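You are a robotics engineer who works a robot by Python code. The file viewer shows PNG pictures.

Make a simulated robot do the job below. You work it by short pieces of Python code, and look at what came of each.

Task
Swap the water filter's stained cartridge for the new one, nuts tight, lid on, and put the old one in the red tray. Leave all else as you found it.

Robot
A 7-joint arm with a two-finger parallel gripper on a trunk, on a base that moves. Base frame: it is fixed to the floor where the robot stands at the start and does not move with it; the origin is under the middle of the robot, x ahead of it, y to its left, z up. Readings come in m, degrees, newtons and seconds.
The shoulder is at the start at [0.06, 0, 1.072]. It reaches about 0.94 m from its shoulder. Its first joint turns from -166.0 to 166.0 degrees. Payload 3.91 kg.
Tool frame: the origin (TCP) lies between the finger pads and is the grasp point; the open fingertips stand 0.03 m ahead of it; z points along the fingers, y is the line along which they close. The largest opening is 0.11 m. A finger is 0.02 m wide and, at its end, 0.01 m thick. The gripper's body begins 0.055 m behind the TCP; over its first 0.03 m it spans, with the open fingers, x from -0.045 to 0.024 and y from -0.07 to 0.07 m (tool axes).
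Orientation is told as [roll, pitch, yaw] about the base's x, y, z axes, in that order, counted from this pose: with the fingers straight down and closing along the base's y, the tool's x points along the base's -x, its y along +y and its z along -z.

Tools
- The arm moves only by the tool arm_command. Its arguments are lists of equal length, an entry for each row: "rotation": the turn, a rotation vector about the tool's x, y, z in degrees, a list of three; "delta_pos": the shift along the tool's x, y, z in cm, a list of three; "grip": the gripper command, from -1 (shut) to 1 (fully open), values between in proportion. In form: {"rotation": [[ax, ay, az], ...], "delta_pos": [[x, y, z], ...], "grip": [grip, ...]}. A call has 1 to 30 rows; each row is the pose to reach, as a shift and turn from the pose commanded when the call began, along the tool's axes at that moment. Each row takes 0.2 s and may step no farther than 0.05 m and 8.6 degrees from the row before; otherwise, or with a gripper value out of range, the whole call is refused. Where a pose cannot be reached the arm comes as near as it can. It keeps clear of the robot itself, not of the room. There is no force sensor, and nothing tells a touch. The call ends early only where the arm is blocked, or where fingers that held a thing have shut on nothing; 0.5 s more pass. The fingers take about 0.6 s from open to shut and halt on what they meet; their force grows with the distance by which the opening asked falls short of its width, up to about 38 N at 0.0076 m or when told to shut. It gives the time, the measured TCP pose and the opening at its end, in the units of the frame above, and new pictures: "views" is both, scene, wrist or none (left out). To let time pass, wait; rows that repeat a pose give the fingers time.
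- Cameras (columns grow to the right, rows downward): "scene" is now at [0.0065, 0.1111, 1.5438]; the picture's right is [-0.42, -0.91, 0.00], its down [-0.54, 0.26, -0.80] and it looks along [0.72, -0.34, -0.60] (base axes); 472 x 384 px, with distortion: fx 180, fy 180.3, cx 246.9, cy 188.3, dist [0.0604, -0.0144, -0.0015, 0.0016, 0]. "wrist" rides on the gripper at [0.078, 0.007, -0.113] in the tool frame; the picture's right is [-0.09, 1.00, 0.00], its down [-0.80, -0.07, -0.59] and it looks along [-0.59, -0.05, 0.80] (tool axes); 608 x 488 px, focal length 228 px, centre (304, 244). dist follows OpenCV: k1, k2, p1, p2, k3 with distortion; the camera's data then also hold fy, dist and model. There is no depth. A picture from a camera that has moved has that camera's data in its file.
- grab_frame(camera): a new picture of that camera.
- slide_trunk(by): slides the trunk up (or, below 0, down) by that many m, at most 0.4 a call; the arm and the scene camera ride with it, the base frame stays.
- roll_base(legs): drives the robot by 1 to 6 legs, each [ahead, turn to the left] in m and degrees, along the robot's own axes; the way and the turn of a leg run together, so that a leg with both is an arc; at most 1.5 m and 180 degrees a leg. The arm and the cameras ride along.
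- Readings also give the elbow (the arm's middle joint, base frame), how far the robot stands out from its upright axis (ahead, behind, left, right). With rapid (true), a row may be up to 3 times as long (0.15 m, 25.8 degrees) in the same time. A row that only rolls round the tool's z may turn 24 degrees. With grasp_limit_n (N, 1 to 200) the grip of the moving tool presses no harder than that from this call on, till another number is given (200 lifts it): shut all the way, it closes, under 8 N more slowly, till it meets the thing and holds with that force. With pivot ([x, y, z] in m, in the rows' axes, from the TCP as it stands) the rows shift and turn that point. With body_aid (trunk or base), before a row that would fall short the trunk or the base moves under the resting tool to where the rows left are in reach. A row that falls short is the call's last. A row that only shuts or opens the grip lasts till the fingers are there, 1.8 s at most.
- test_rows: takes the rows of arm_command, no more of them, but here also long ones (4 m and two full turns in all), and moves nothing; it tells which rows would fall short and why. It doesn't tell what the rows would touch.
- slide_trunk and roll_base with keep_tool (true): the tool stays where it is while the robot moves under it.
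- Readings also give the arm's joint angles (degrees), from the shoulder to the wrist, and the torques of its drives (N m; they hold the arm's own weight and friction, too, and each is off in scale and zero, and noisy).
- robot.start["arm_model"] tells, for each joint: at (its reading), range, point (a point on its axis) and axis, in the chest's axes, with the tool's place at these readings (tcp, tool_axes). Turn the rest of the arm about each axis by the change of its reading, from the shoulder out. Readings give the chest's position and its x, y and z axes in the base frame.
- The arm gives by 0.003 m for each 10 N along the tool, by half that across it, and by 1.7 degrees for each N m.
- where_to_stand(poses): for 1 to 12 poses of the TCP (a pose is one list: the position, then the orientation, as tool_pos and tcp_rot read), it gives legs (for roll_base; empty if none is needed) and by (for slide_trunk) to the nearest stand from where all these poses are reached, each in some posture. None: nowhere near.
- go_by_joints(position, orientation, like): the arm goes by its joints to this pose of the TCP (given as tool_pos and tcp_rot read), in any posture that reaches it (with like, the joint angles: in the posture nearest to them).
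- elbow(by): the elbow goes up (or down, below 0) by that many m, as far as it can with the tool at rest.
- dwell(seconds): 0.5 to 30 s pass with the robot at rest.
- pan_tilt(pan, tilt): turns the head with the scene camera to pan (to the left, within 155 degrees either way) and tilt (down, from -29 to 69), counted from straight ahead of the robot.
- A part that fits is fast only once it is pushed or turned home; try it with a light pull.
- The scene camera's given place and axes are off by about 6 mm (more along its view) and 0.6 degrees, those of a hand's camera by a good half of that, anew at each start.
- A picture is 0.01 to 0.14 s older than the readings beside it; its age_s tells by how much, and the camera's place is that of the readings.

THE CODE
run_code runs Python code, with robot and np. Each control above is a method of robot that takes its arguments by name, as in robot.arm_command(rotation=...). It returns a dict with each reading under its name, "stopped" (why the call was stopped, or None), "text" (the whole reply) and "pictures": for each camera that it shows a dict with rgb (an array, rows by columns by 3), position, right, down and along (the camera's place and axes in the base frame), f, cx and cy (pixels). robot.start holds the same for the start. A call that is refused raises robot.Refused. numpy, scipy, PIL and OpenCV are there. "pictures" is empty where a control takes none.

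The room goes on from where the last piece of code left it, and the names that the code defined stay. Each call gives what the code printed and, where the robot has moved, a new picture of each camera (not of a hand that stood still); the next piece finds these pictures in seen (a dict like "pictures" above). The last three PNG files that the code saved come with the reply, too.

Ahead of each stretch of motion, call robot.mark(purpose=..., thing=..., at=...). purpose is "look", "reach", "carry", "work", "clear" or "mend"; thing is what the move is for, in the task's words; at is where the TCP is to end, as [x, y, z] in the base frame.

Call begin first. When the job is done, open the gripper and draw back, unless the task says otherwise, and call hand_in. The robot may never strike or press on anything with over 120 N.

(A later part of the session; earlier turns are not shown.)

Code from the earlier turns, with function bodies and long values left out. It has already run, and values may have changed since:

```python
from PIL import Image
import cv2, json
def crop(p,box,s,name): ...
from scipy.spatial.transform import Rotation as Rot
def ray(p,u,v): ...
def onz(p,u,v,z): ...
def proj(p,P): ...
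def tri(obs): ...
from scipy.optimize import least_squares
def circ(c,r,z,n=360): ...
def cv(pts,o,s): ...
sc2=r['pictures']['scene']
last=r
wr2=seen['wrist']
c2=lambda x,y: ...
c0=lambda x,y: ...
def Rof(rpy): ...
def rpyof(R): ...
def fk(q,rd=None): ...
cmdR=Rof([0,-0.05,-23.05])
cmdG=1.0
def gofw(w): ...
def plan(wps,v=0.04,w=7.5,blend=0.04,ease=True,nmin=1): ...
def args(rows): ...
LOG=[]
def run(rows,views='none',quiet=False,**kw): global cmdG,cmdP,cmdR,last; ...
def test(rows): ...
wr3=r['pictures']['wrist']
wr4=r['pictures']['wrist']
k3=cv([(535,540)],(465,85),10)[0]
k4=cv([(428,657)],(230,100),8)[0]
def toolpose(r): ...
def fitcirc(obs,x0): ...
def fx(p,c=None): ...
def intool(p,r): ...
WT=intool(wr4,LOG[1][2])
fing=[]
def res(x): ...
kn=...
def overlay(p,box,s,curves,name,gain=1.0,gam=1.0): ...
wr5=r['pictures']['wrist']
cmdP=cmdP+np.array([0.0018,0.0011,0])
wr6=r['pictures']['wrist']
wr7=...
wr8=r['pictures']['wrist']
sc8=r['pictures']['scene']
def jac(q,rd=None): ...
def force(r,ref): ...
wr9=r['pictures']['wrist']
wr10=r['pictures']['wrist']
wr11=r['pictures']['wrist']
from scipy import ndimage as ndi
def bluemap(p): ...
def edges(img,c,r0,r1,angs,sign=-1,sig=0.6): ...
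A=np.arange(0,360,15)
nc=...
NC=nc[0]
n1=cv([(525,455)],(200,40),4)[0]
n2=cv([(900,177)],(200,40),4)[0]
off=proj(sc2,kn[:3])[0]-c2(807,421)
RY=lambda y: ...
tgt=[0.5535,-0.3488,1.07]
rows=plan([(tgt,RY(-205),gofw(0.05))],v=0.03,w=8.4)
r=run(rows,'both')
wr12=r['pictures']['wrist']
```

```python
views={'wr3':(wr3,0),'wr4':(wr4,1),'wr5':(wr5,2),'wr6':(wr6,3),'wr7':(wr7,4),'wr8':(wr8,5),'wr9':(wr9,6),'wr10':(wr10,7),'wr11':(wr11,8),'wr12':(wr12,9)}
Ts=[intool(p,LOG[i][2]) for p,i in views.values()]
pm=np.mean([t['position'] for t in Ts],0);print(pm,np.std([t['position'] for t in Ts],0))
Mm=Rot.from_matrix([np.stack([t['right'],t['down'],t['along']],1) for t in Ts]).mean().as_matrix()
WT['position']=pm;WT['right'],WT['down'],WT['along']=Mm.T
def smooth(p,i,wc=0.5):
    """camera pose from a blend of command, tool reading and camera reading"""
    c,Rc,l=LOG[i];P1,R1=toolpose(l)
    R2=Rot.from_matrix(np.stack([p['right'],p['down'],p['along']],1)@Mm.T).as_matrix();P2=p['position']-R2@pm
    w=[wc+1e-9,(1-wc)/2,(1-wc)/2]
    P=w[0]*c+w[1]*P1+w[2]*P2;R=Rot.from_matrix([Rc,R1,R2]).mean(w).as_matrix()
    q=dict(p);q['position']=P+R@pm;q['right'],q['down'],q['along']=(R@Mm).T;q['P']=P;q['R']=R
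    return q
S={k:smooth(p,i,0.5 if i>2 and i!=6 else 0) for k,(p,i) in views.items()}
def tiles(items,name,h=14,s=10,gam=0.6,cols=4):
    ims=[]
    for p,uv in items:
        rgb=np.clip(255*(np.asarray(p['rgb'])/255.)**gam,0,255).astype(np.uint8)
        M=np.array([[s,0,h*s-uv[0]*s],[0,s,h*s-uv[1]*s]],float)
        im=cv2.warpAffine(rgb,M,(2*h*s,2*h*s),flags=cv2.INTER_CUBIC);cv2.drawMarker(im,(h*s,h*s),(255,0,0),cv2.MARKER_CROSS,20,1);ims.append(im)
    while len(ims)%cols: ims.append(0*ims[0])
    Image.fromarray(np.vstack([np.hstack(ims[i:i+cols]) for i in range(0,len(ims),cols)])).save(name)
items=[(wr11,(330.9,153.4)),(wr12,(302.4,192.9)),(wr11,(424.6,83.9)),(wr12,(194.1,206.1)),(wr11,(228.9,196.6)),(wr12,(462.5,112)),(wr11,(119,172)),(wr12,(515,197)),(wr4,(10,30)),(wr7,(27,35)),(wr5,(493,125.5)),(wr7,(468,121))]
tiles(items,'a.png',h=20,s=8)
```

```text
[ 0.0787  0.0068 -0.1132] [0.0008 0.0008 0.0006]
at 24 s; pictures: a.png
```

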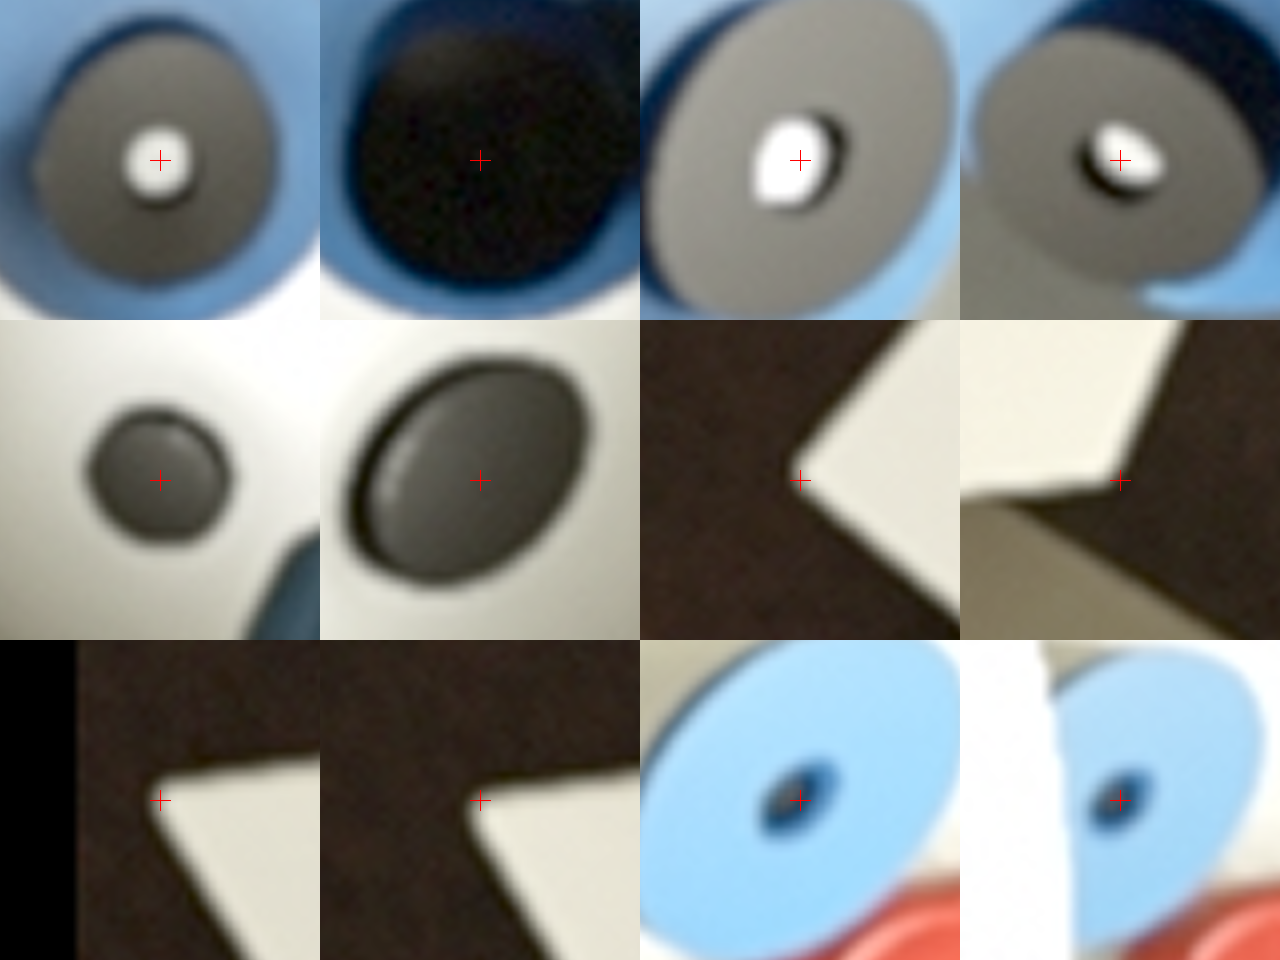

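```python
S['wr2']=wr2
TR={'nut1':[('wr11',(330.5,153.6)),('wr12',(302.6,192.9))],
    'nut2':[('wr11',(424.6,84.0)),('wr12',(194.1,206.2))],
    'knobT':[('wr11',(229.0,197.0)),('wr12',(461.8,111.8))],
    'nr':[('wr11',(117.9,171.2)),('wr12',(514.2,197.3)),('wr4',(8.9,28.2)),('wr7',(25.4,33.8)),('wr2',(246.3,185.8))],
    'cart':[('wr2',(570.8,253.3)),('wr4',(460.6,116.4)),('wr5',(492.8,125.2)),('wr7',(468.1,121.1))],
    'knob':[('wr3',k3),('wr4',k4),('wr5',cv([(570,418)],(220,160),7)[0])]}
def pert(p,d):
    q=dict(p);R=Rot.from_rotvec(d[3:],degrees=True).as_matrix();q['position']=p['position']+d[:3]
    for k in('right','down','along'):q[k]=R@p[k]
    return q
def pj(p,X):
    d=np.asarray(X)-p['position'];z=d@p['along'];return np.stack([p['cx']+p['f']*(d@p['right'])/z,p['cy']+p['f']*(d@p['down'])/z],-1)
def BA():
    vs=sorted({v for t in TR.values() for v,_ in t});ts=list(TR)
    def res(x):
        c=x[:6];out=list(c[:3]/0.003)+list(c[3:]/0.3)+[x[6]/0.001,(x[7]-0.01)/0.001,(x[8]-0.03)/0.001]
        w_=fx(WT,c)
        for s,xx,w,uv in fing: out+=list((pj(w_,[xx*x[7],s*(w/2+x[6]),x[8]])-uv)/0.7)
        D=x[9:9+6*len(vs)].reshape(-1,6);X=x[9+6*len(vs):].reshape(-1,3)
        out+=list((D/np.array([.0005]*3+[.08]*3)).ravel())
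        V={v:fx(pert(S[v],D[i]),c) for i,v in enumerate(vs)}
        for i,t in enumerate(ts):
            for v,uv in TR[t]: out+=list((pj(V[v],X[i])-uv)/0.5)
        return out
    x0=np.r_[np.zeros(7),0.01,0.03,np.zeros(6*len(vs)),np.concatenate([tri([(S[v],*uv) for v,uv in TR[t]])[0] for t in ts])]
    f=least_squares(res,x0,x_scale='jac');sd=np.sqrt(np.diag(np.linalg.inv(f.jac.T@f.jac)))
    print('cal',f.x[:9],'sd',sd[:9],'rms',np.sqrt(np.mean(f.fun**2)),'max',np.abs(f.fun).max())
    X=f.x[9+6*len(vs):].reshape(-1,3);D=f.x[9:9+6*len(vs)].reshape(-1,6)
    for i,t in enumerate(ts):print(t,X[i],sd[9+6*len(vs):].reshape(-1,3)[i])
    return f.x[:6].copy(),dict(zip(ts,X)),{v:fx(pert(S[v],D[i]),f.x[:6]) for i,v in enumerate(vs)}
CAL,X,V=BA()
N1,N2=X['nut1'],X['nut2']
cs=lambda N:[circ(N,0.015,N[2]),circ(N,0.015,N[2]-0.018),circ(N,0.0265,N[2]-0.018),circ(N,0.0265,N[2]-0.018-0.105)]
overlay(V['wr12'],(160,120,350,235),7,cs(N1)+cs(N2),'a.png',gam=0.5)
overlay(V['wr11'],(290,35,460,185),7,cs(N1)+cs(N2),'b.png',gam=0.5)
```

```text
cal [ 0.0021  0.0026  0.0017  0.2954 -0.5181  0.0071  0.0014  0.0093  0.03  ] sd [0.0003 0.0006 0.0013 0.137  0.0954 0.1085 0.0004 0.0002 0.0009] rms 0.4362258139833829 max 1.7271157529002923
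nut1 [ 0.5537 -0.3484  1.0096] [0.0005 0.0005 0.0017]
nut2 [ 0.5896 -0.2648  1.0115] [0.0006 0.001  0.0017]
knobT [ 0.4639 -0.5688  0.7879] [0.0016 0.0025 0.005 ]
nr [ 0.2251 -0.661   0.7376] [0.0014 0.0015 0.0022]
cart [ 0.6807 -0.0638  0.8367] [0.0017 0.0019 0.0036]
knob [ 0.5706 -0.3068  1.0711] [0.0007 0.0005 0.0013]
at 24 s; pictures: a.png, b.png
```

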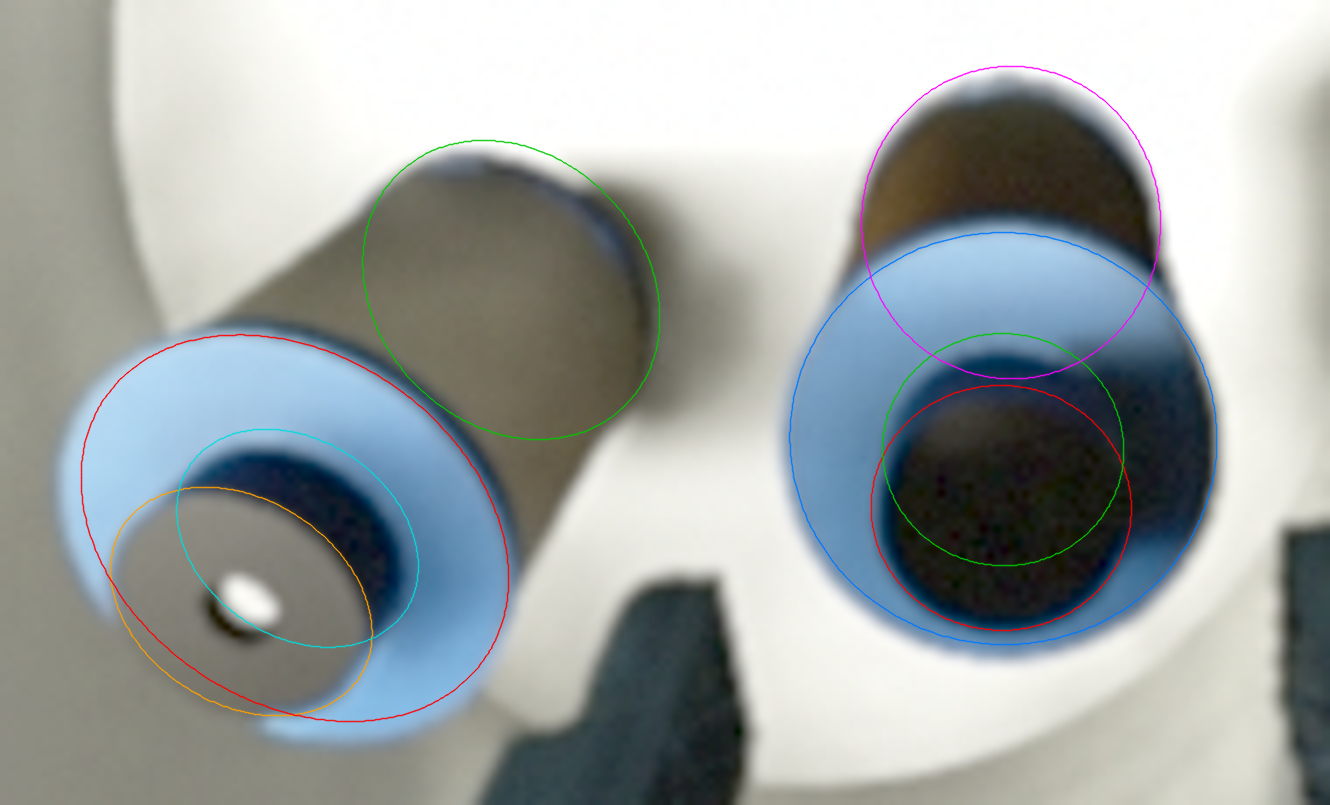

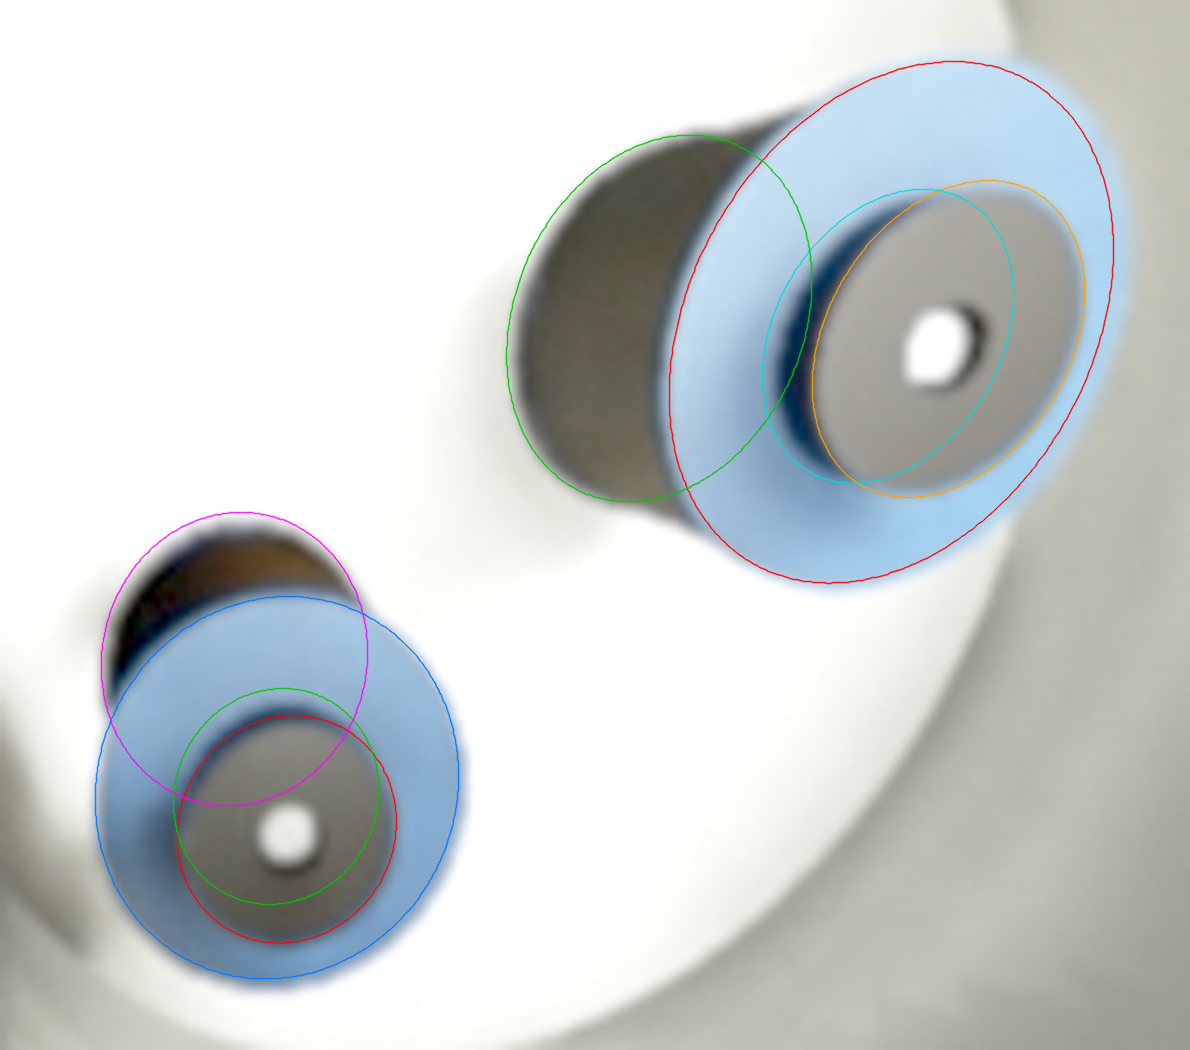

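```python
AX=np.array([0.5537,-0.3484])
ref=last
r=run(plan([([*AX,1.0305],RY(-205),gofw(0.044))],v=0.012),'wrist');wr13=r['pictures']['wrist'];print(force(r,ref));r13=r
S['wr13']=smooth(wr13,len(LOG)-1)
cs=lambda N,h=0.012:[circ(N,0.014,N[2]),circ(N,0.014,N[2]-h),circ(N,0.0265,N[2]-h),circ(N,0.0265,N[2]-h-0.1)]
overlay(fx(S['wr13']),(130,130,380,280),5.5,cs(N1)+cs(N2),'a.png',gam=0.5)
overlay(fx(S['wr13']),(250,170,360,270),11,[],'b.png',gam=0.45)
```

```text
t 25.2 stop None pos [0.5532, -0.3482, 1.0295] rot [0.0, 0.0, 155.1] w 0.0448 err mm [-0.5  0.2 -1. ] deg [0.  0.  0.1]
   q [-7.6, 14.5, -32.4, 117.9, 10.2, 50.2, 151.4] tau [0.27, -13.76, -0.75, -6.92, 0.17, -0.08, -0.23] chest z 1.0693
[0.0194 0.2046 2.3751]
at 25 s; pictures: scene, wrist, a.png, b.png
```

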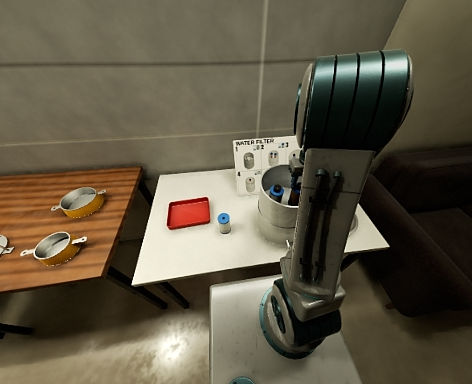

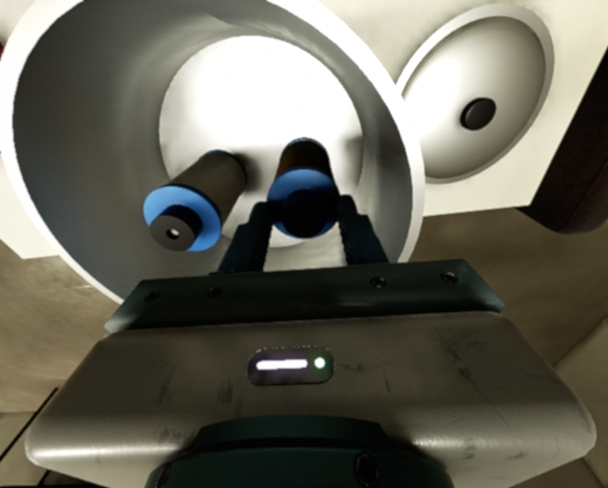

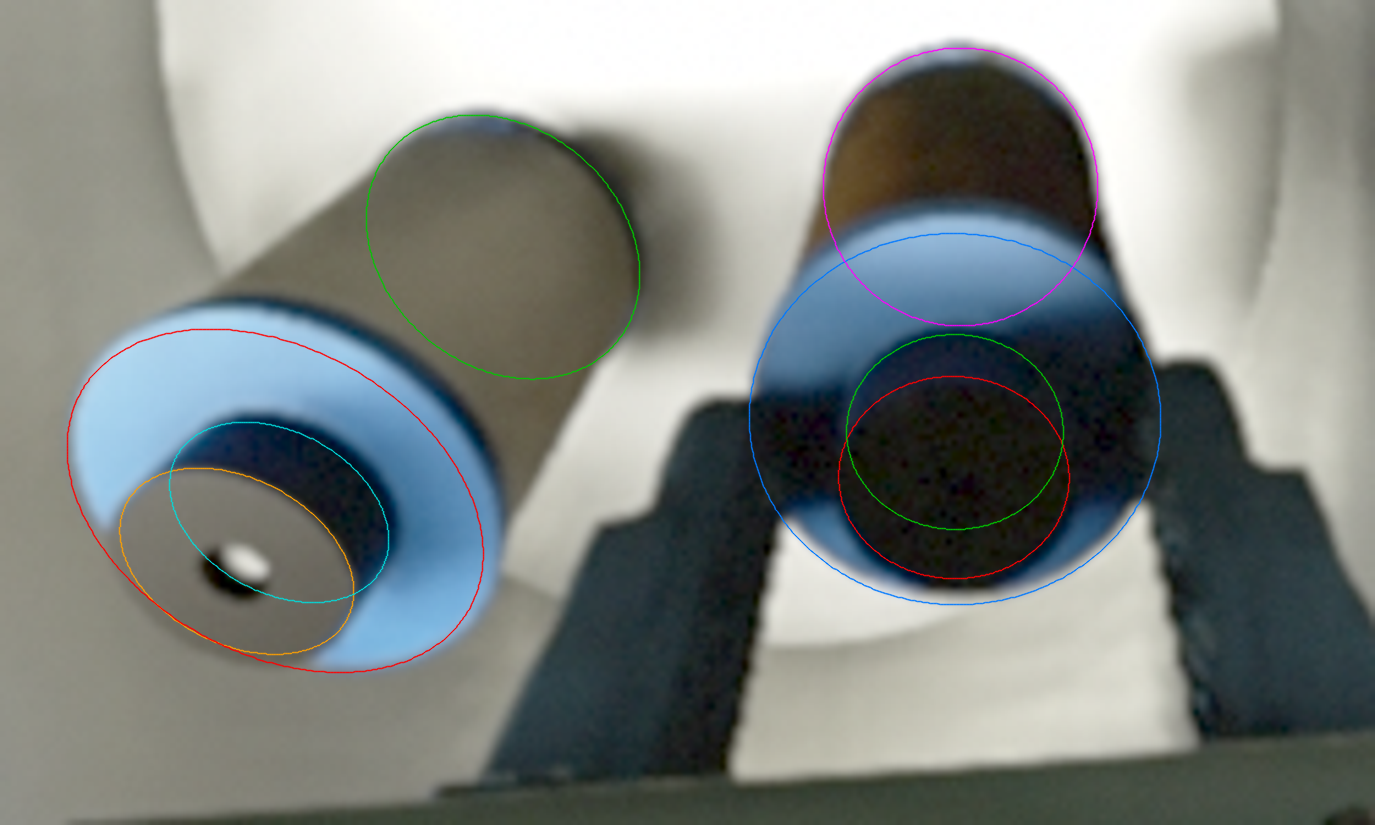

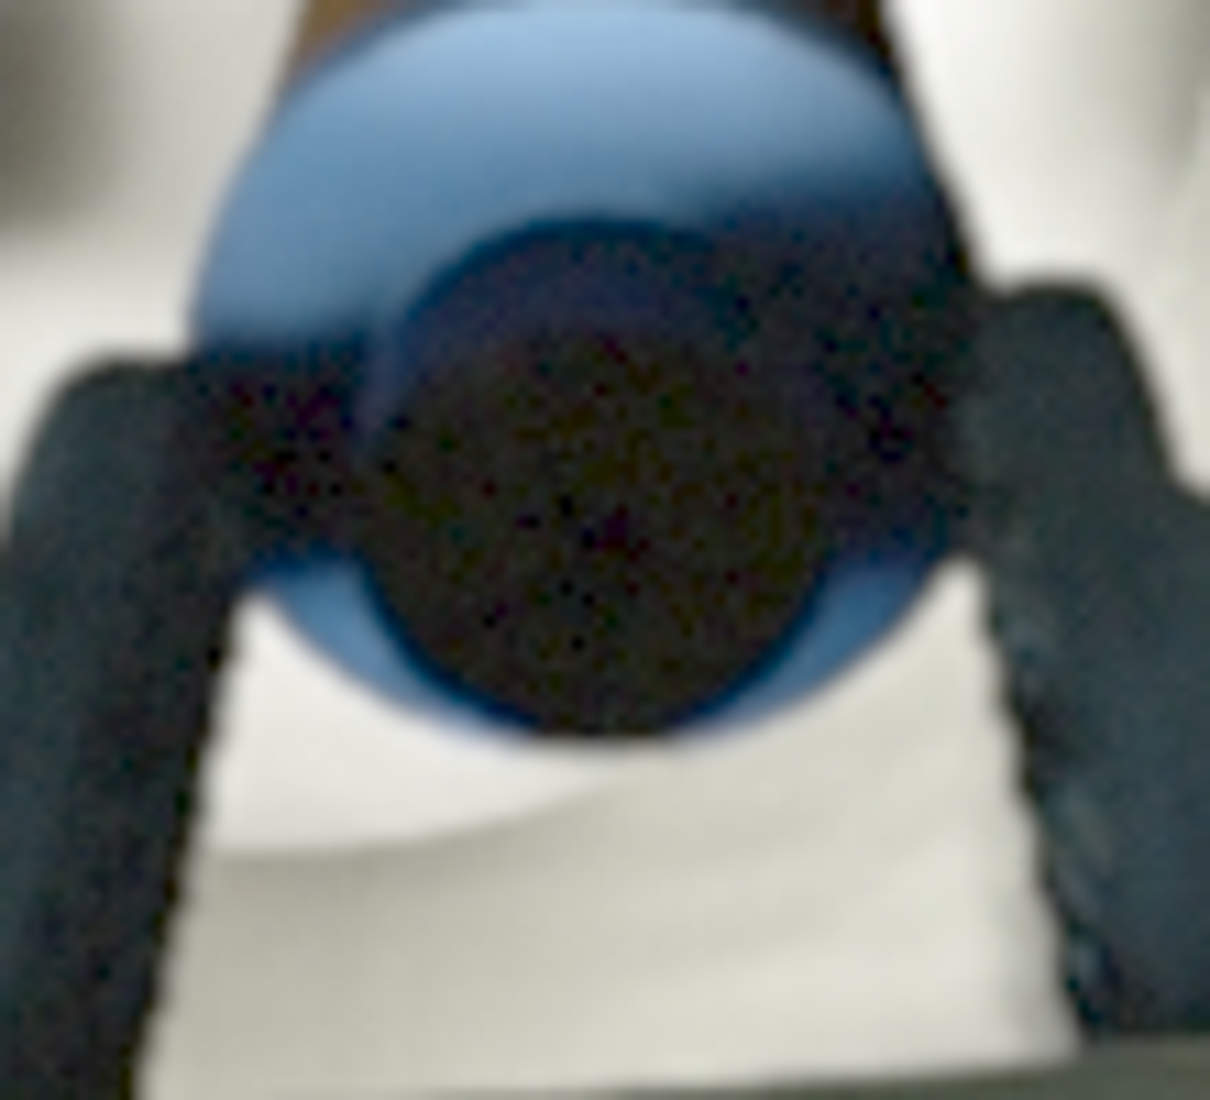

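```python
ZN=1.0288
r=run([(np.r_[AX,ZN],RY(-205),gofw(0.036)),(np.r_[AX,ZN],RY(-205),-1.0)],'wrist');wr14=r['pictures']['wrist'];r14=r;print(force(r,r13))
S['wr14']=smooth(wr14,len(LOG)-1)
def spin(y0,y1,step=20,g=None):
    n=int(np.ceil(abs(y1-y0)/step))+1;wt=np.ones(n)
    if n>2: wt[0]=wt[-1]=0.5
    return [(cmdP.copy(),RY(y0+(y1-y0)*t),cmdG if g is None else g) for t in np.cumsum(wt)/wt.sum()]
def spinargs(y0,y1,step=20,g=None):
    n=int(np.ceil(abs(y1-y0)/step))+1;wt=np.ones(n)
    if n>2: wt[0]=wt[-1]=0.5
    return [[0,0,float(-(y1-y0)*t)] for t in np.cumsum(wt)/wt.sum()]
if 0.022<r['width']<0.033:
    robot.mark(purpose="work",thing="nut of the stained cartridge",at=[*AX,ZN])
    r=run(spin(-205,-45,16),'wrist');wr15=r['pictures']['wrist'];r15=r;print(force(r,r14))
    S['wr15']=smooth(wr15,len(LOG)-1,0)
    overlay(fx(S['wr15']),(230,90,530,280),4.5,cs(N1+[0,0,.0015],0.016)+cs(N2,0.016),'a.png',gam=0.5)
    overlay(wr15,(250,170,360,270),11,[],'b.png',gam=0.45)
```

```text
t 25.9 stop None pos [0.5543, -0.348, 1.0292] rot [0.0, 0.0, 155.1] w 0.0278 err mm [0.6 0.4 0.4] deg [0.  0.  0.1]
   q [-7.6, 14.6, -32.4, 118.0, 10.3, 50.1, 151.3] tau [-0.45, -12.24, -0.86, -6.65, 0.32, 0.15, -0.33] chest z 1.0694
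[-0.0777 -1.2334  0.8577]
t 28.5 stop None pos [0.5541, -0.3487, 1.0295] rot [-0.1, 0.0, -44.7] w 0.0278 err mm [ 0.4 -0.3  0.7] deg [-0.1  0.1  0.3]
   q [13.8, 12.8, -7.8, 117.8, 2.1, 49.5, -1.1] tau [0.39, -12.76, 0.09, -4.05, 0.05, 1.08, -0.26] chest z 1.0693
[ 4.0026 -2.7363  1.0566]
at 28 s; pictures: scene, wrist, a.png, b.png
```

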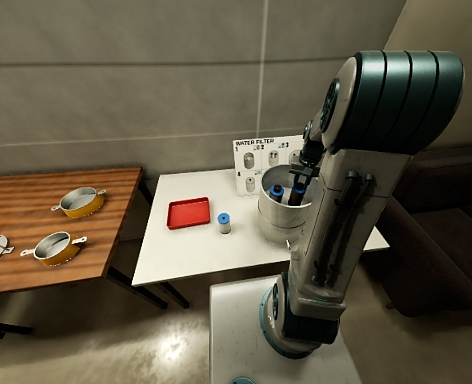

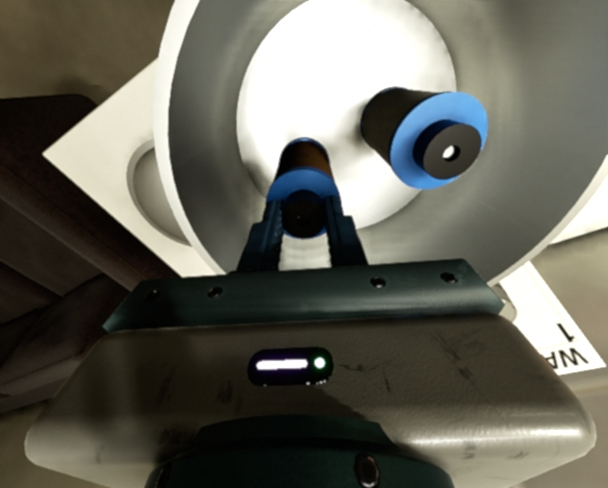

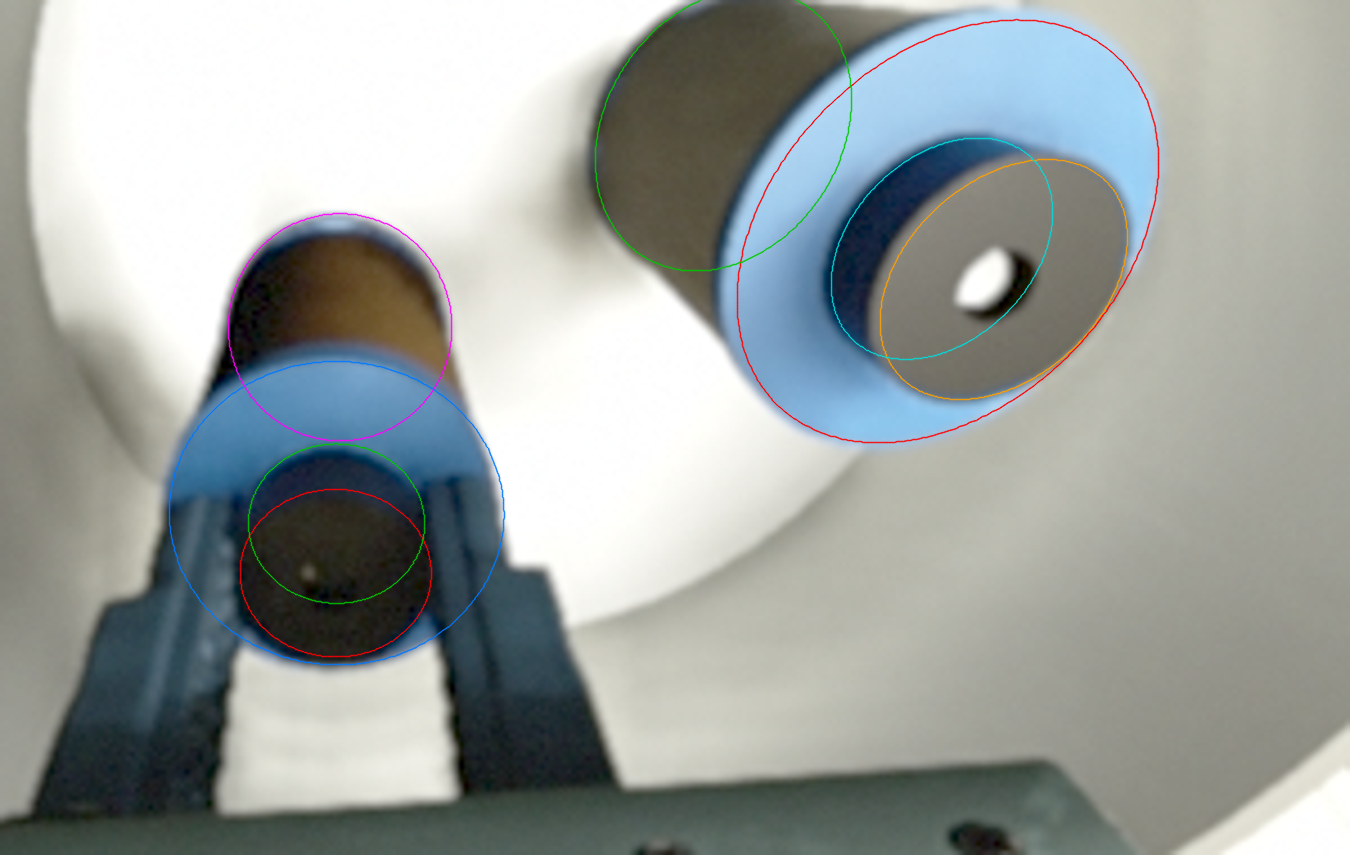

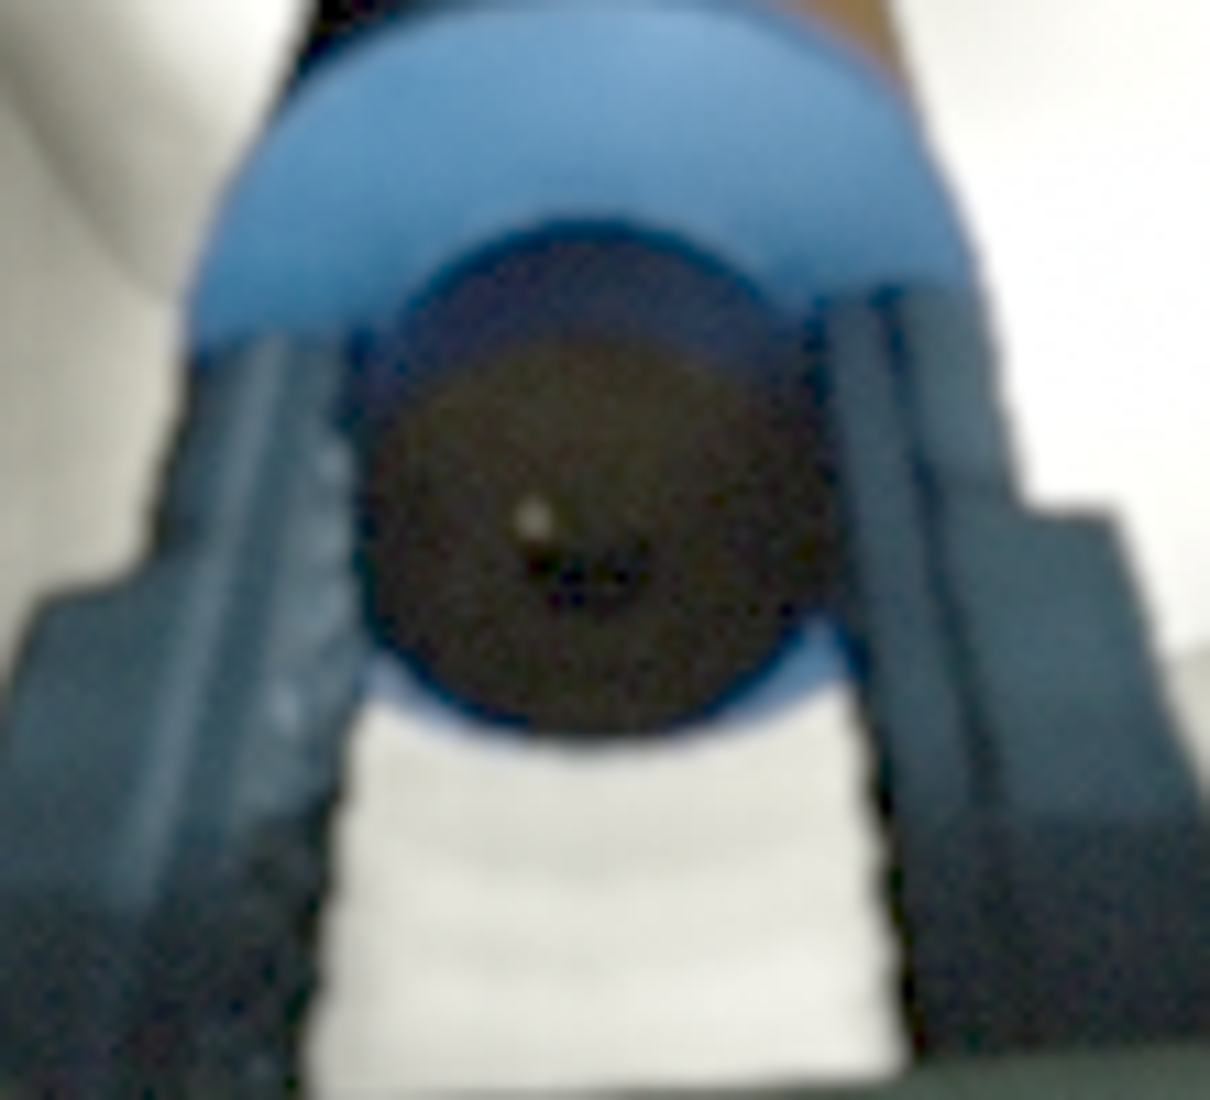

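```python
rows=spin(-45,125,18);test(rows)
r=run(rows,'wrist');wr16=r['pictures']['wrist'];r16=r;print(force(r,r13))
S['wr16']=smooth(wr16,len(LOG)-1,0)
def strip(ps,box,s,name,gam=0.5):
    ims=[]
    for p in ps:
        rgb=np.clip(255*(np.asarray(p['rgb'])/255.)**gam,0,255).astype(np.uint8)
        im=Image.fromarray(rgb).crop(box);ims.append(np.array(im.resize((int(im.width*s),int(im.height*s)),Image.BICUBIC)))
    Image.fromarray(np.hstack(ims)).save(name)
strip([wr14,wr15,wr16],(270,130,340,250),7,'a.png')
def prof(p,u0=300,u1=308):
    a=np.asarray(p['rgb']).astype(float)[:,u0:u1].mean(1);return a@[.3,.59,.11]
def edge1(p,v0,v1,sign,u0=300,u1=308):
    y=prof(p,u0,u1);vs=np.arange(v0,v1,0.05);g=np.gradient(ndi.map_coordinates(ndi.gaussian_filter1d(y,0.6),[vs],order=3));return round(float(vs[np.argmax(sign*g)]),2)
for p in(wr13,wr14,wr15,wr16):print('cap near',edge1(p,160,176,1),'nut near',edge1(p,184,196,-1),'nut far',edge1(p,230,245,1))
```

```text
every row is in reach
t 31.0 stop None pos [0.554, -0.3481, 1.0297] rot [0.0, 0.0, 125.5] w 0.0278 err mm [0.3 0.3 0.9] deg [0.  0.  0.5]
   q [35.3, 13.0, 16.3, 117.9, -4.6, 49.7, -164.9] tau [0.31, -11.53, 0.43, -4.19, -0.18, 0.37, -0.27] chest z 1.0694
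[ 1.9584 -1.1005  5.8115]
cap near 168.85 nut near 188.65 nut far 237.85
cap near 169.05 nut near 189.15 nut far 238.55
cap near 169.2 nut near 189.0 nut far 238.15
cap near 168.95 nut near 189.1 nut far 237.8
at 31 s; pictures: scene, wrist, a.png
```

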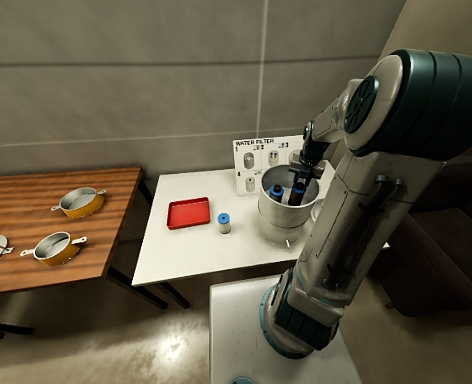

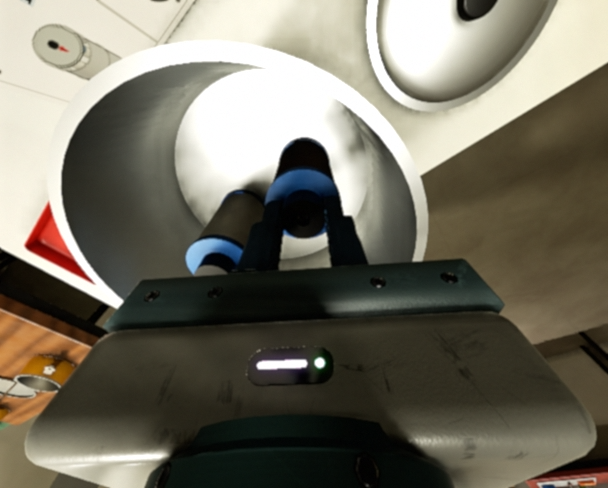

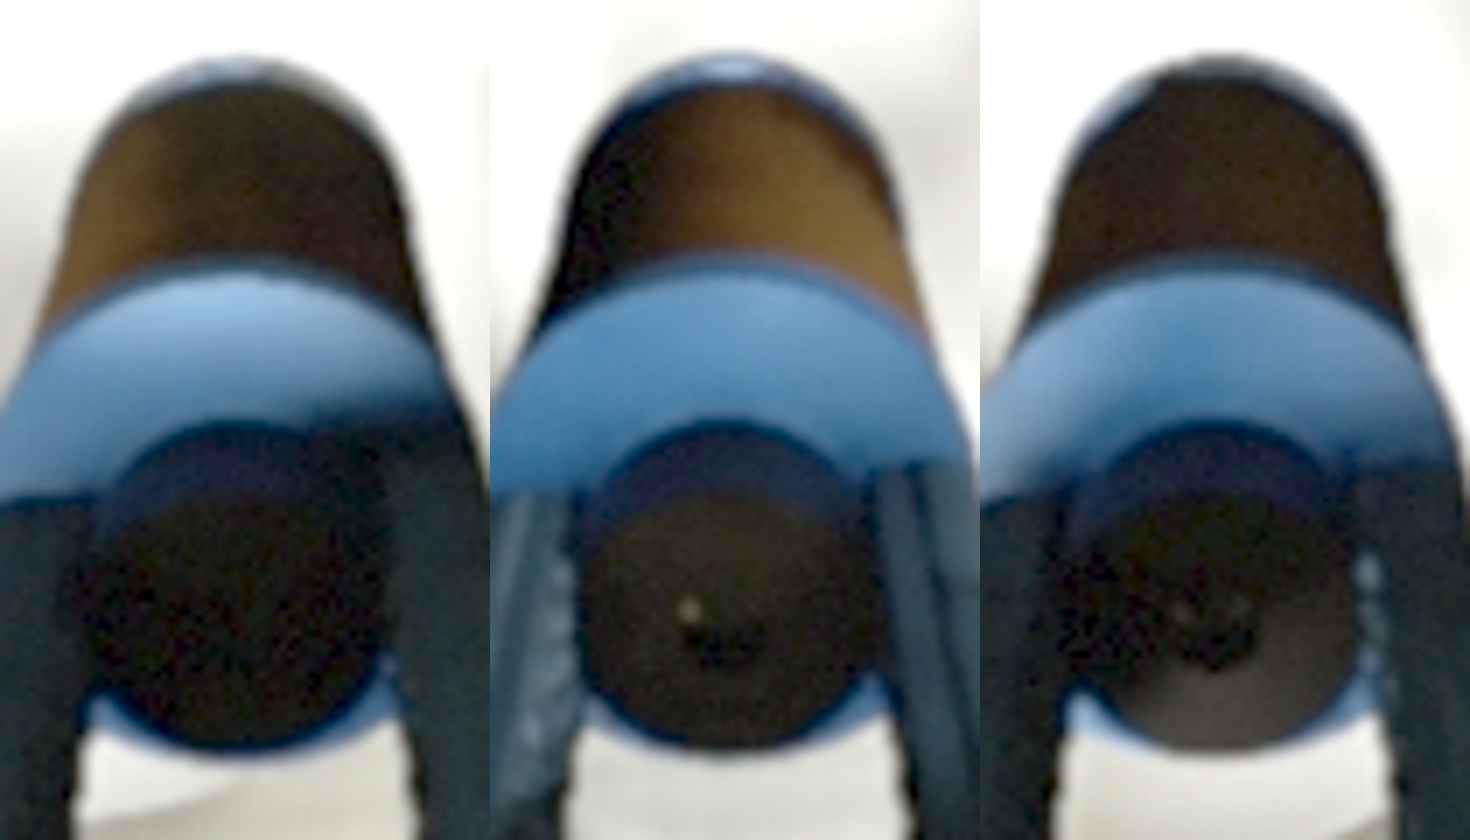

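```python
r=run([(np.r_[AX,ZN+0.002],RY(125),-1.0),(np.r_[AX,ZN+0.004],RY(125),-1.0)],'wrist');wr17=r['pictures']['wrist'];r17=r;print(force(r,r16))
for p in(wr16,wr17):print('cap near',edge1(p,160,176,1),'nut near',edge1(p,184,196,-1),'nut far',edge1(p,230,245,1))
strip([wr16,wr17],(270,130,340,250),7,'a.png')
```

```text
t 31.5 stop None pos [0.554, -0.3481, 1.0297] rot [0.0, -0.1, 125.4] w 0.0278 err mm [ 0.3  0.3 -3.1] deg [0.1 0.1 0.4]
   q [35.3, 12.9, 16.3, 117.9, -4.6, 49.8, -164.9] tau [1.21, -16.65, -0.11, -9.02, -0.07, 0.08, -0.12] chest z 1.0691
[ -0.7013   1.4608 -13.8332]
cap near 168.95 nut near 189.1 nut far 237.8
cap near 168.9 nut near 189.0 nut far 237.8
at 32 s; pictures: scene, wrist, a.png
```

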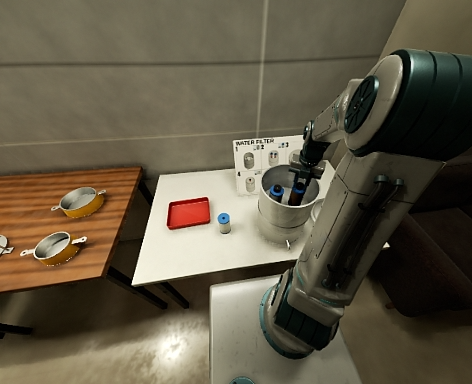

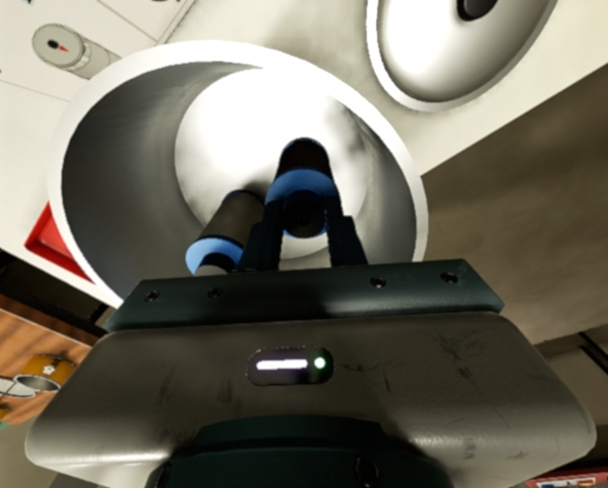

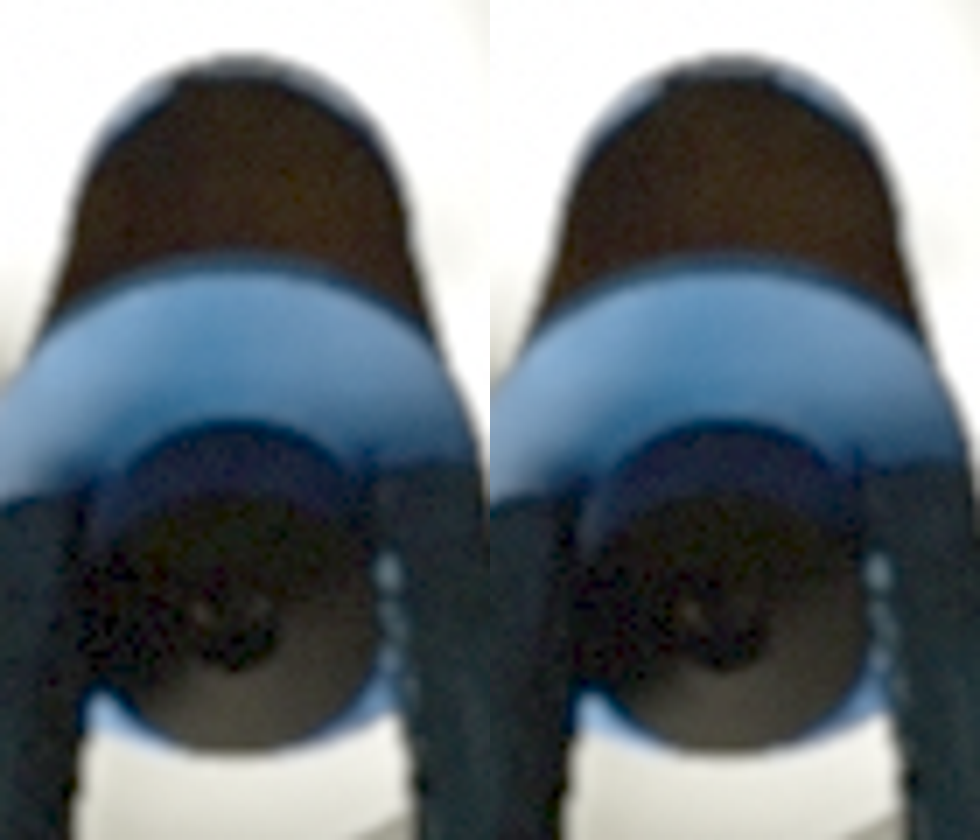

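```python
def args(rows):
    rv=[];prev=np.zeros(3)
    for p,R,g in rows:
        v=Rot.from_matrix(cmdR.T@R).as_rotvec(degrees=True)
        if np.hypot(v[0],v[1])<1e-6:
            v=np.array([0,0,v[2]+360*np.round((prev[2]-v[2])/360)])
        rv.append(v.tolist());prev=v
    return dict(rotation=rv,delta_pos=[np.round(100*cmdR.T@(p-cmdP),7).tolist() for p,R,g in rows],grip=[float(g) for p,R,g in rows])
def spin(y0,y1,P,g,step=22):
    n=int(np.ceil(abs(y1-y0)/step))+1;wt=np.ones(n)
    if n>2: wt[0]=wt[-1]=0.5
    return [(np.array(P),RY(y0+(y1-y0)*t),g) for t in np.cumsum(wt)/wt.sum()]
AX=np.array([0.5540,-0.3485]);GO=gofw(0.040)
P=np.r_[AX,1.0297]
robot.mark(purpose="work",thing="nut of the stained cartridge",at=list(P))
r=run([(P,RY(125),-1.0),(P,RY(125),GO)]+spin(125,-215,P,GO),'wrist');wr18=r['pictures']['wrist'];r18=r
assert not r['stopped']
P2=P+[0,0,0.003]
r=run([(P,RY(-215),-1.0),(P2,RY(-215),-1.0)]+spin(-215,125,P2,-1.0,20),'wrist');wr19=r['pictures']['wrist'];r19=r
print(force(r,r16))
for p in(wr18,wr19):print('cap near',edge1(p,160,176,1),'nut near',edge1(p,184,196,-1),'nut far',edge1(p,230,245,1))
strip([wr13,wr18,wr19],(270,130,340,250),7,'a.png')
```

```text
t 35.7 stop None pos [0.5532, -0.349, 1.029] rot [-0.2, 0.1, 144.7] w 0.0398 err mm [-0.8 -0.5 -0.7] deg [ 0.1 -0.2 -0.3]
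   q [-9.8, 15.0, -35.0, 118.0, 11.4, 50.2, 160.5] tau [-0.21, -12.27, -1.42, -6.97, 0.21, -0.01, -0.26] chest z 1.0693
t 40.3 stop None pos [0.5532, -0.3479, 1.03] rot [0.0, 0.2, 125.1] w 0.0263 err mm [-0.8  0.6 -2.7] deg [-0.2 -0.1  0.1]
   q [33.8, 12.8, 14.5, 118.0, -4.0, 49.5, -165.3] tau [1.18, -15.63, 0.12, -8.98, -0.25, -0.09, -0.22] chest z 1.0693
[ -1.0603   2.3938 -12.0688]
cap near 169.85 nut near 189.8 nut far 239.45
cap near 169.15 nut near 189.8 nut far 239.3
at 40 s; pictures: scene, wrist, a.png
```

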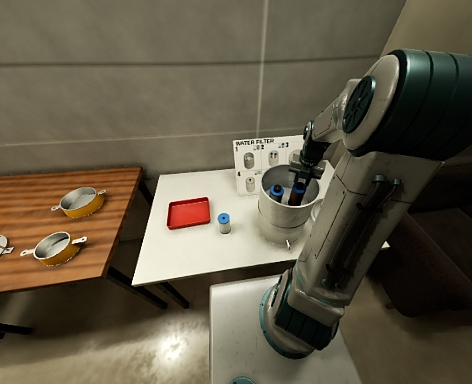

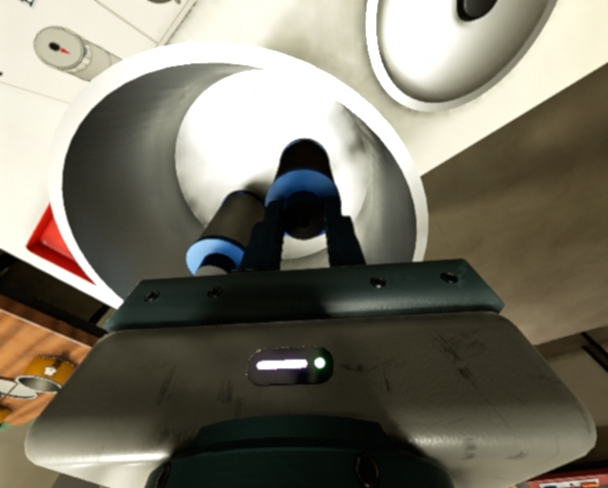

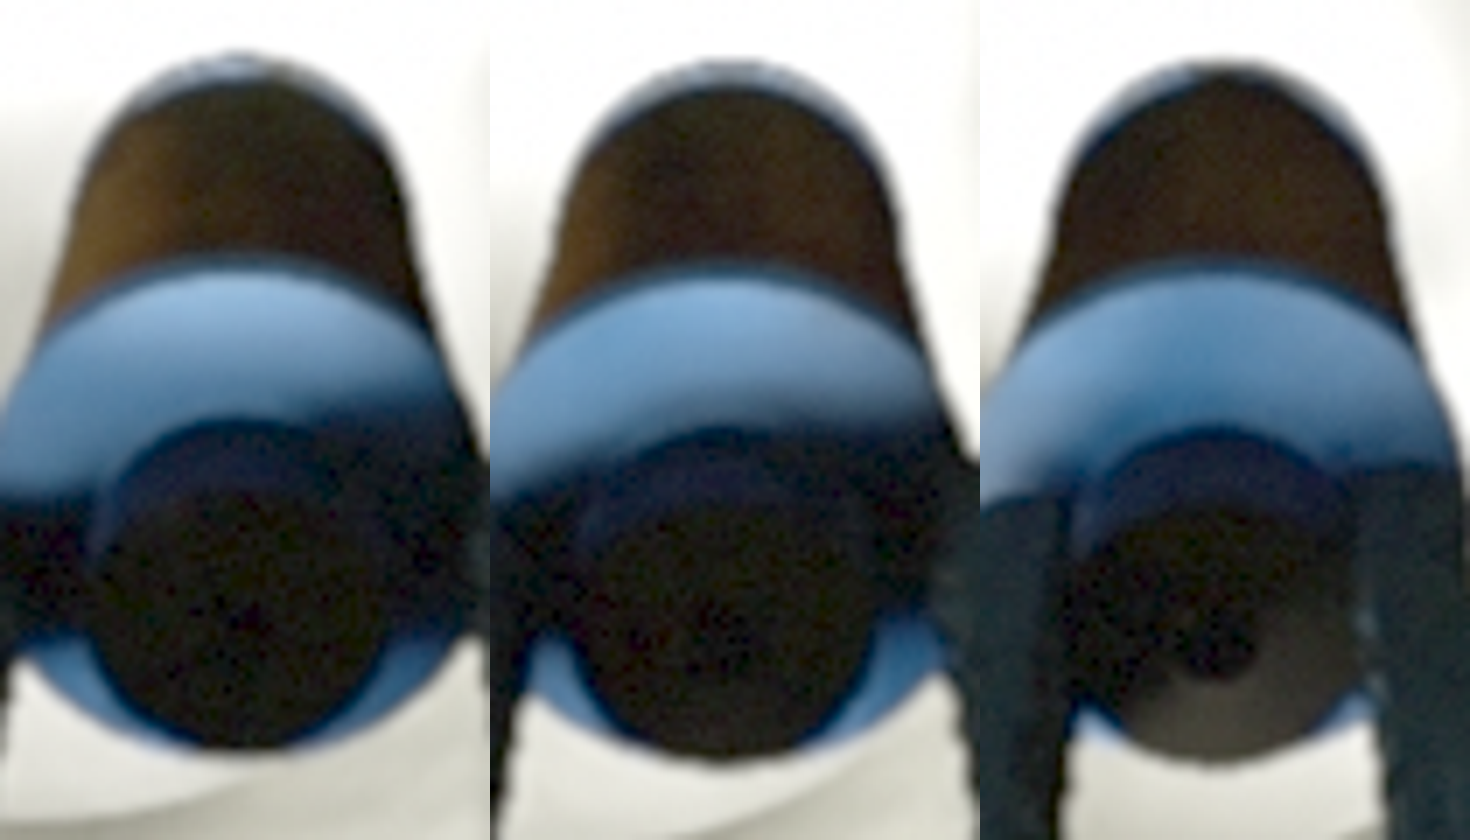

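```python
def lum(p): return np.asarray(p['rgb']).astype(float)@[.3,.59,.11]
def snap(p,c,r,z,sign,half=4,angs=None,minc=12,img=None,mask=True):
    """edge points near a projected circle; sign: brightness change going outward"""
    img=ndi.gaussian_filter(lum(p) if img is None else img,0.6);out=[]
    for a in np.radians(np.arange(0,360,3) if angs is None else angs):
        d=np.array([np.cos(a),np.sin(a),0]);Q=np.r_[c[:2],z]+r*d
        if (Q-p['position'])@p['along']<0.03: continue
        uv=pj(p,Q);t=pj(p,Q+1e-4*np.array([-d[1],d[0],0]))-uv;n=np.array([t[1],-t[0]]);n/=np.linalg.norm(n)
        if n@(pj(p,Q+1e-4*d)-uv)<0:n=-n
        if not(6<uv[0]<600 and 6<uv[1]<252+(490-uv[0])*0.055):continue
        if mask and 225<uv[0]<385 and uv[1]>190:continue
        ts=np.arange(-half,half,0.05);v=ndi.map_coordinates(img,[uv[1]+ts*n[1],uv[0]+ts*n[0]],order=1)
        g=sign*ndi.gaussian_filter1d(v,12,order=1)/0.05;k=np.argmax(g)
        if g[k]>minc and 5<k<len(ts)-5:out.append(uv+ts[k]*n)
    return out
def flatfit(p,pts,z):
    Q=np.array([onz(p,u,v,z) for u,v in pts])
    f=least_squares(lambda x:np.linalg.norm(Q[:,:2]-x[:2],axis=1)-x[2],[*Q.mean(0)[:2],.05],loss='soft_l1',f_scale=0.0003);return f.x,np.std(f.fun)
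idx={id(l['joint torques']):i for i,(_,_,l) in enumerate(LOG)}
for k,p,rr in[('wr17',wr17,r17),('wr18',wr18,r18),('wr19',wr19,r19)]: S[k]=smooth(p,idx[id(rr['joint torques'])],0)
def camat(p,P,R):
    q=dict(p);q['position']=P+R@pm;q['right'],q['down'],q['along']=(R@Mm).T;return fx(q)
PC=np.array([0.5712,-0.3066])
for k in('wr11','wr12','wr13'):
    p=fx(S[k]);pts=snap(p,PC,0.105,1.029,1,half=9);print(k,len(pts),flatfit(p,pts,1.029))
print(fitcirc([(fx(S[k]),snap(fx(S[k]),PC,0.105,1.029,1,half=9)[::3]) for k in('wr11','wr12','wr13')],[*PC,1.029,.105])[0])
overlay(fx(S['wr19']),(0,0,608,330),2.3,[circ(PC,0.105,1.029),circ(PC,0.111,1.029)],'a.png')
```

```text
wr11 62 (array([ 0.5715, -0.3068,  0.1068]), np.float64(7.984320402223844e-05))
wr12 69 (array([ 0.5714, -0.3068,  0.1076]), np.float64(0.0001103227924146449))
wr13 40 (array([ 0.5713, -0.307 ,  0.1077]), np.float64(0.0001008153947730908))
[ 0.5717 -0.3074  1.0297  0.1069]
at 40 s; pictures: a.png
```

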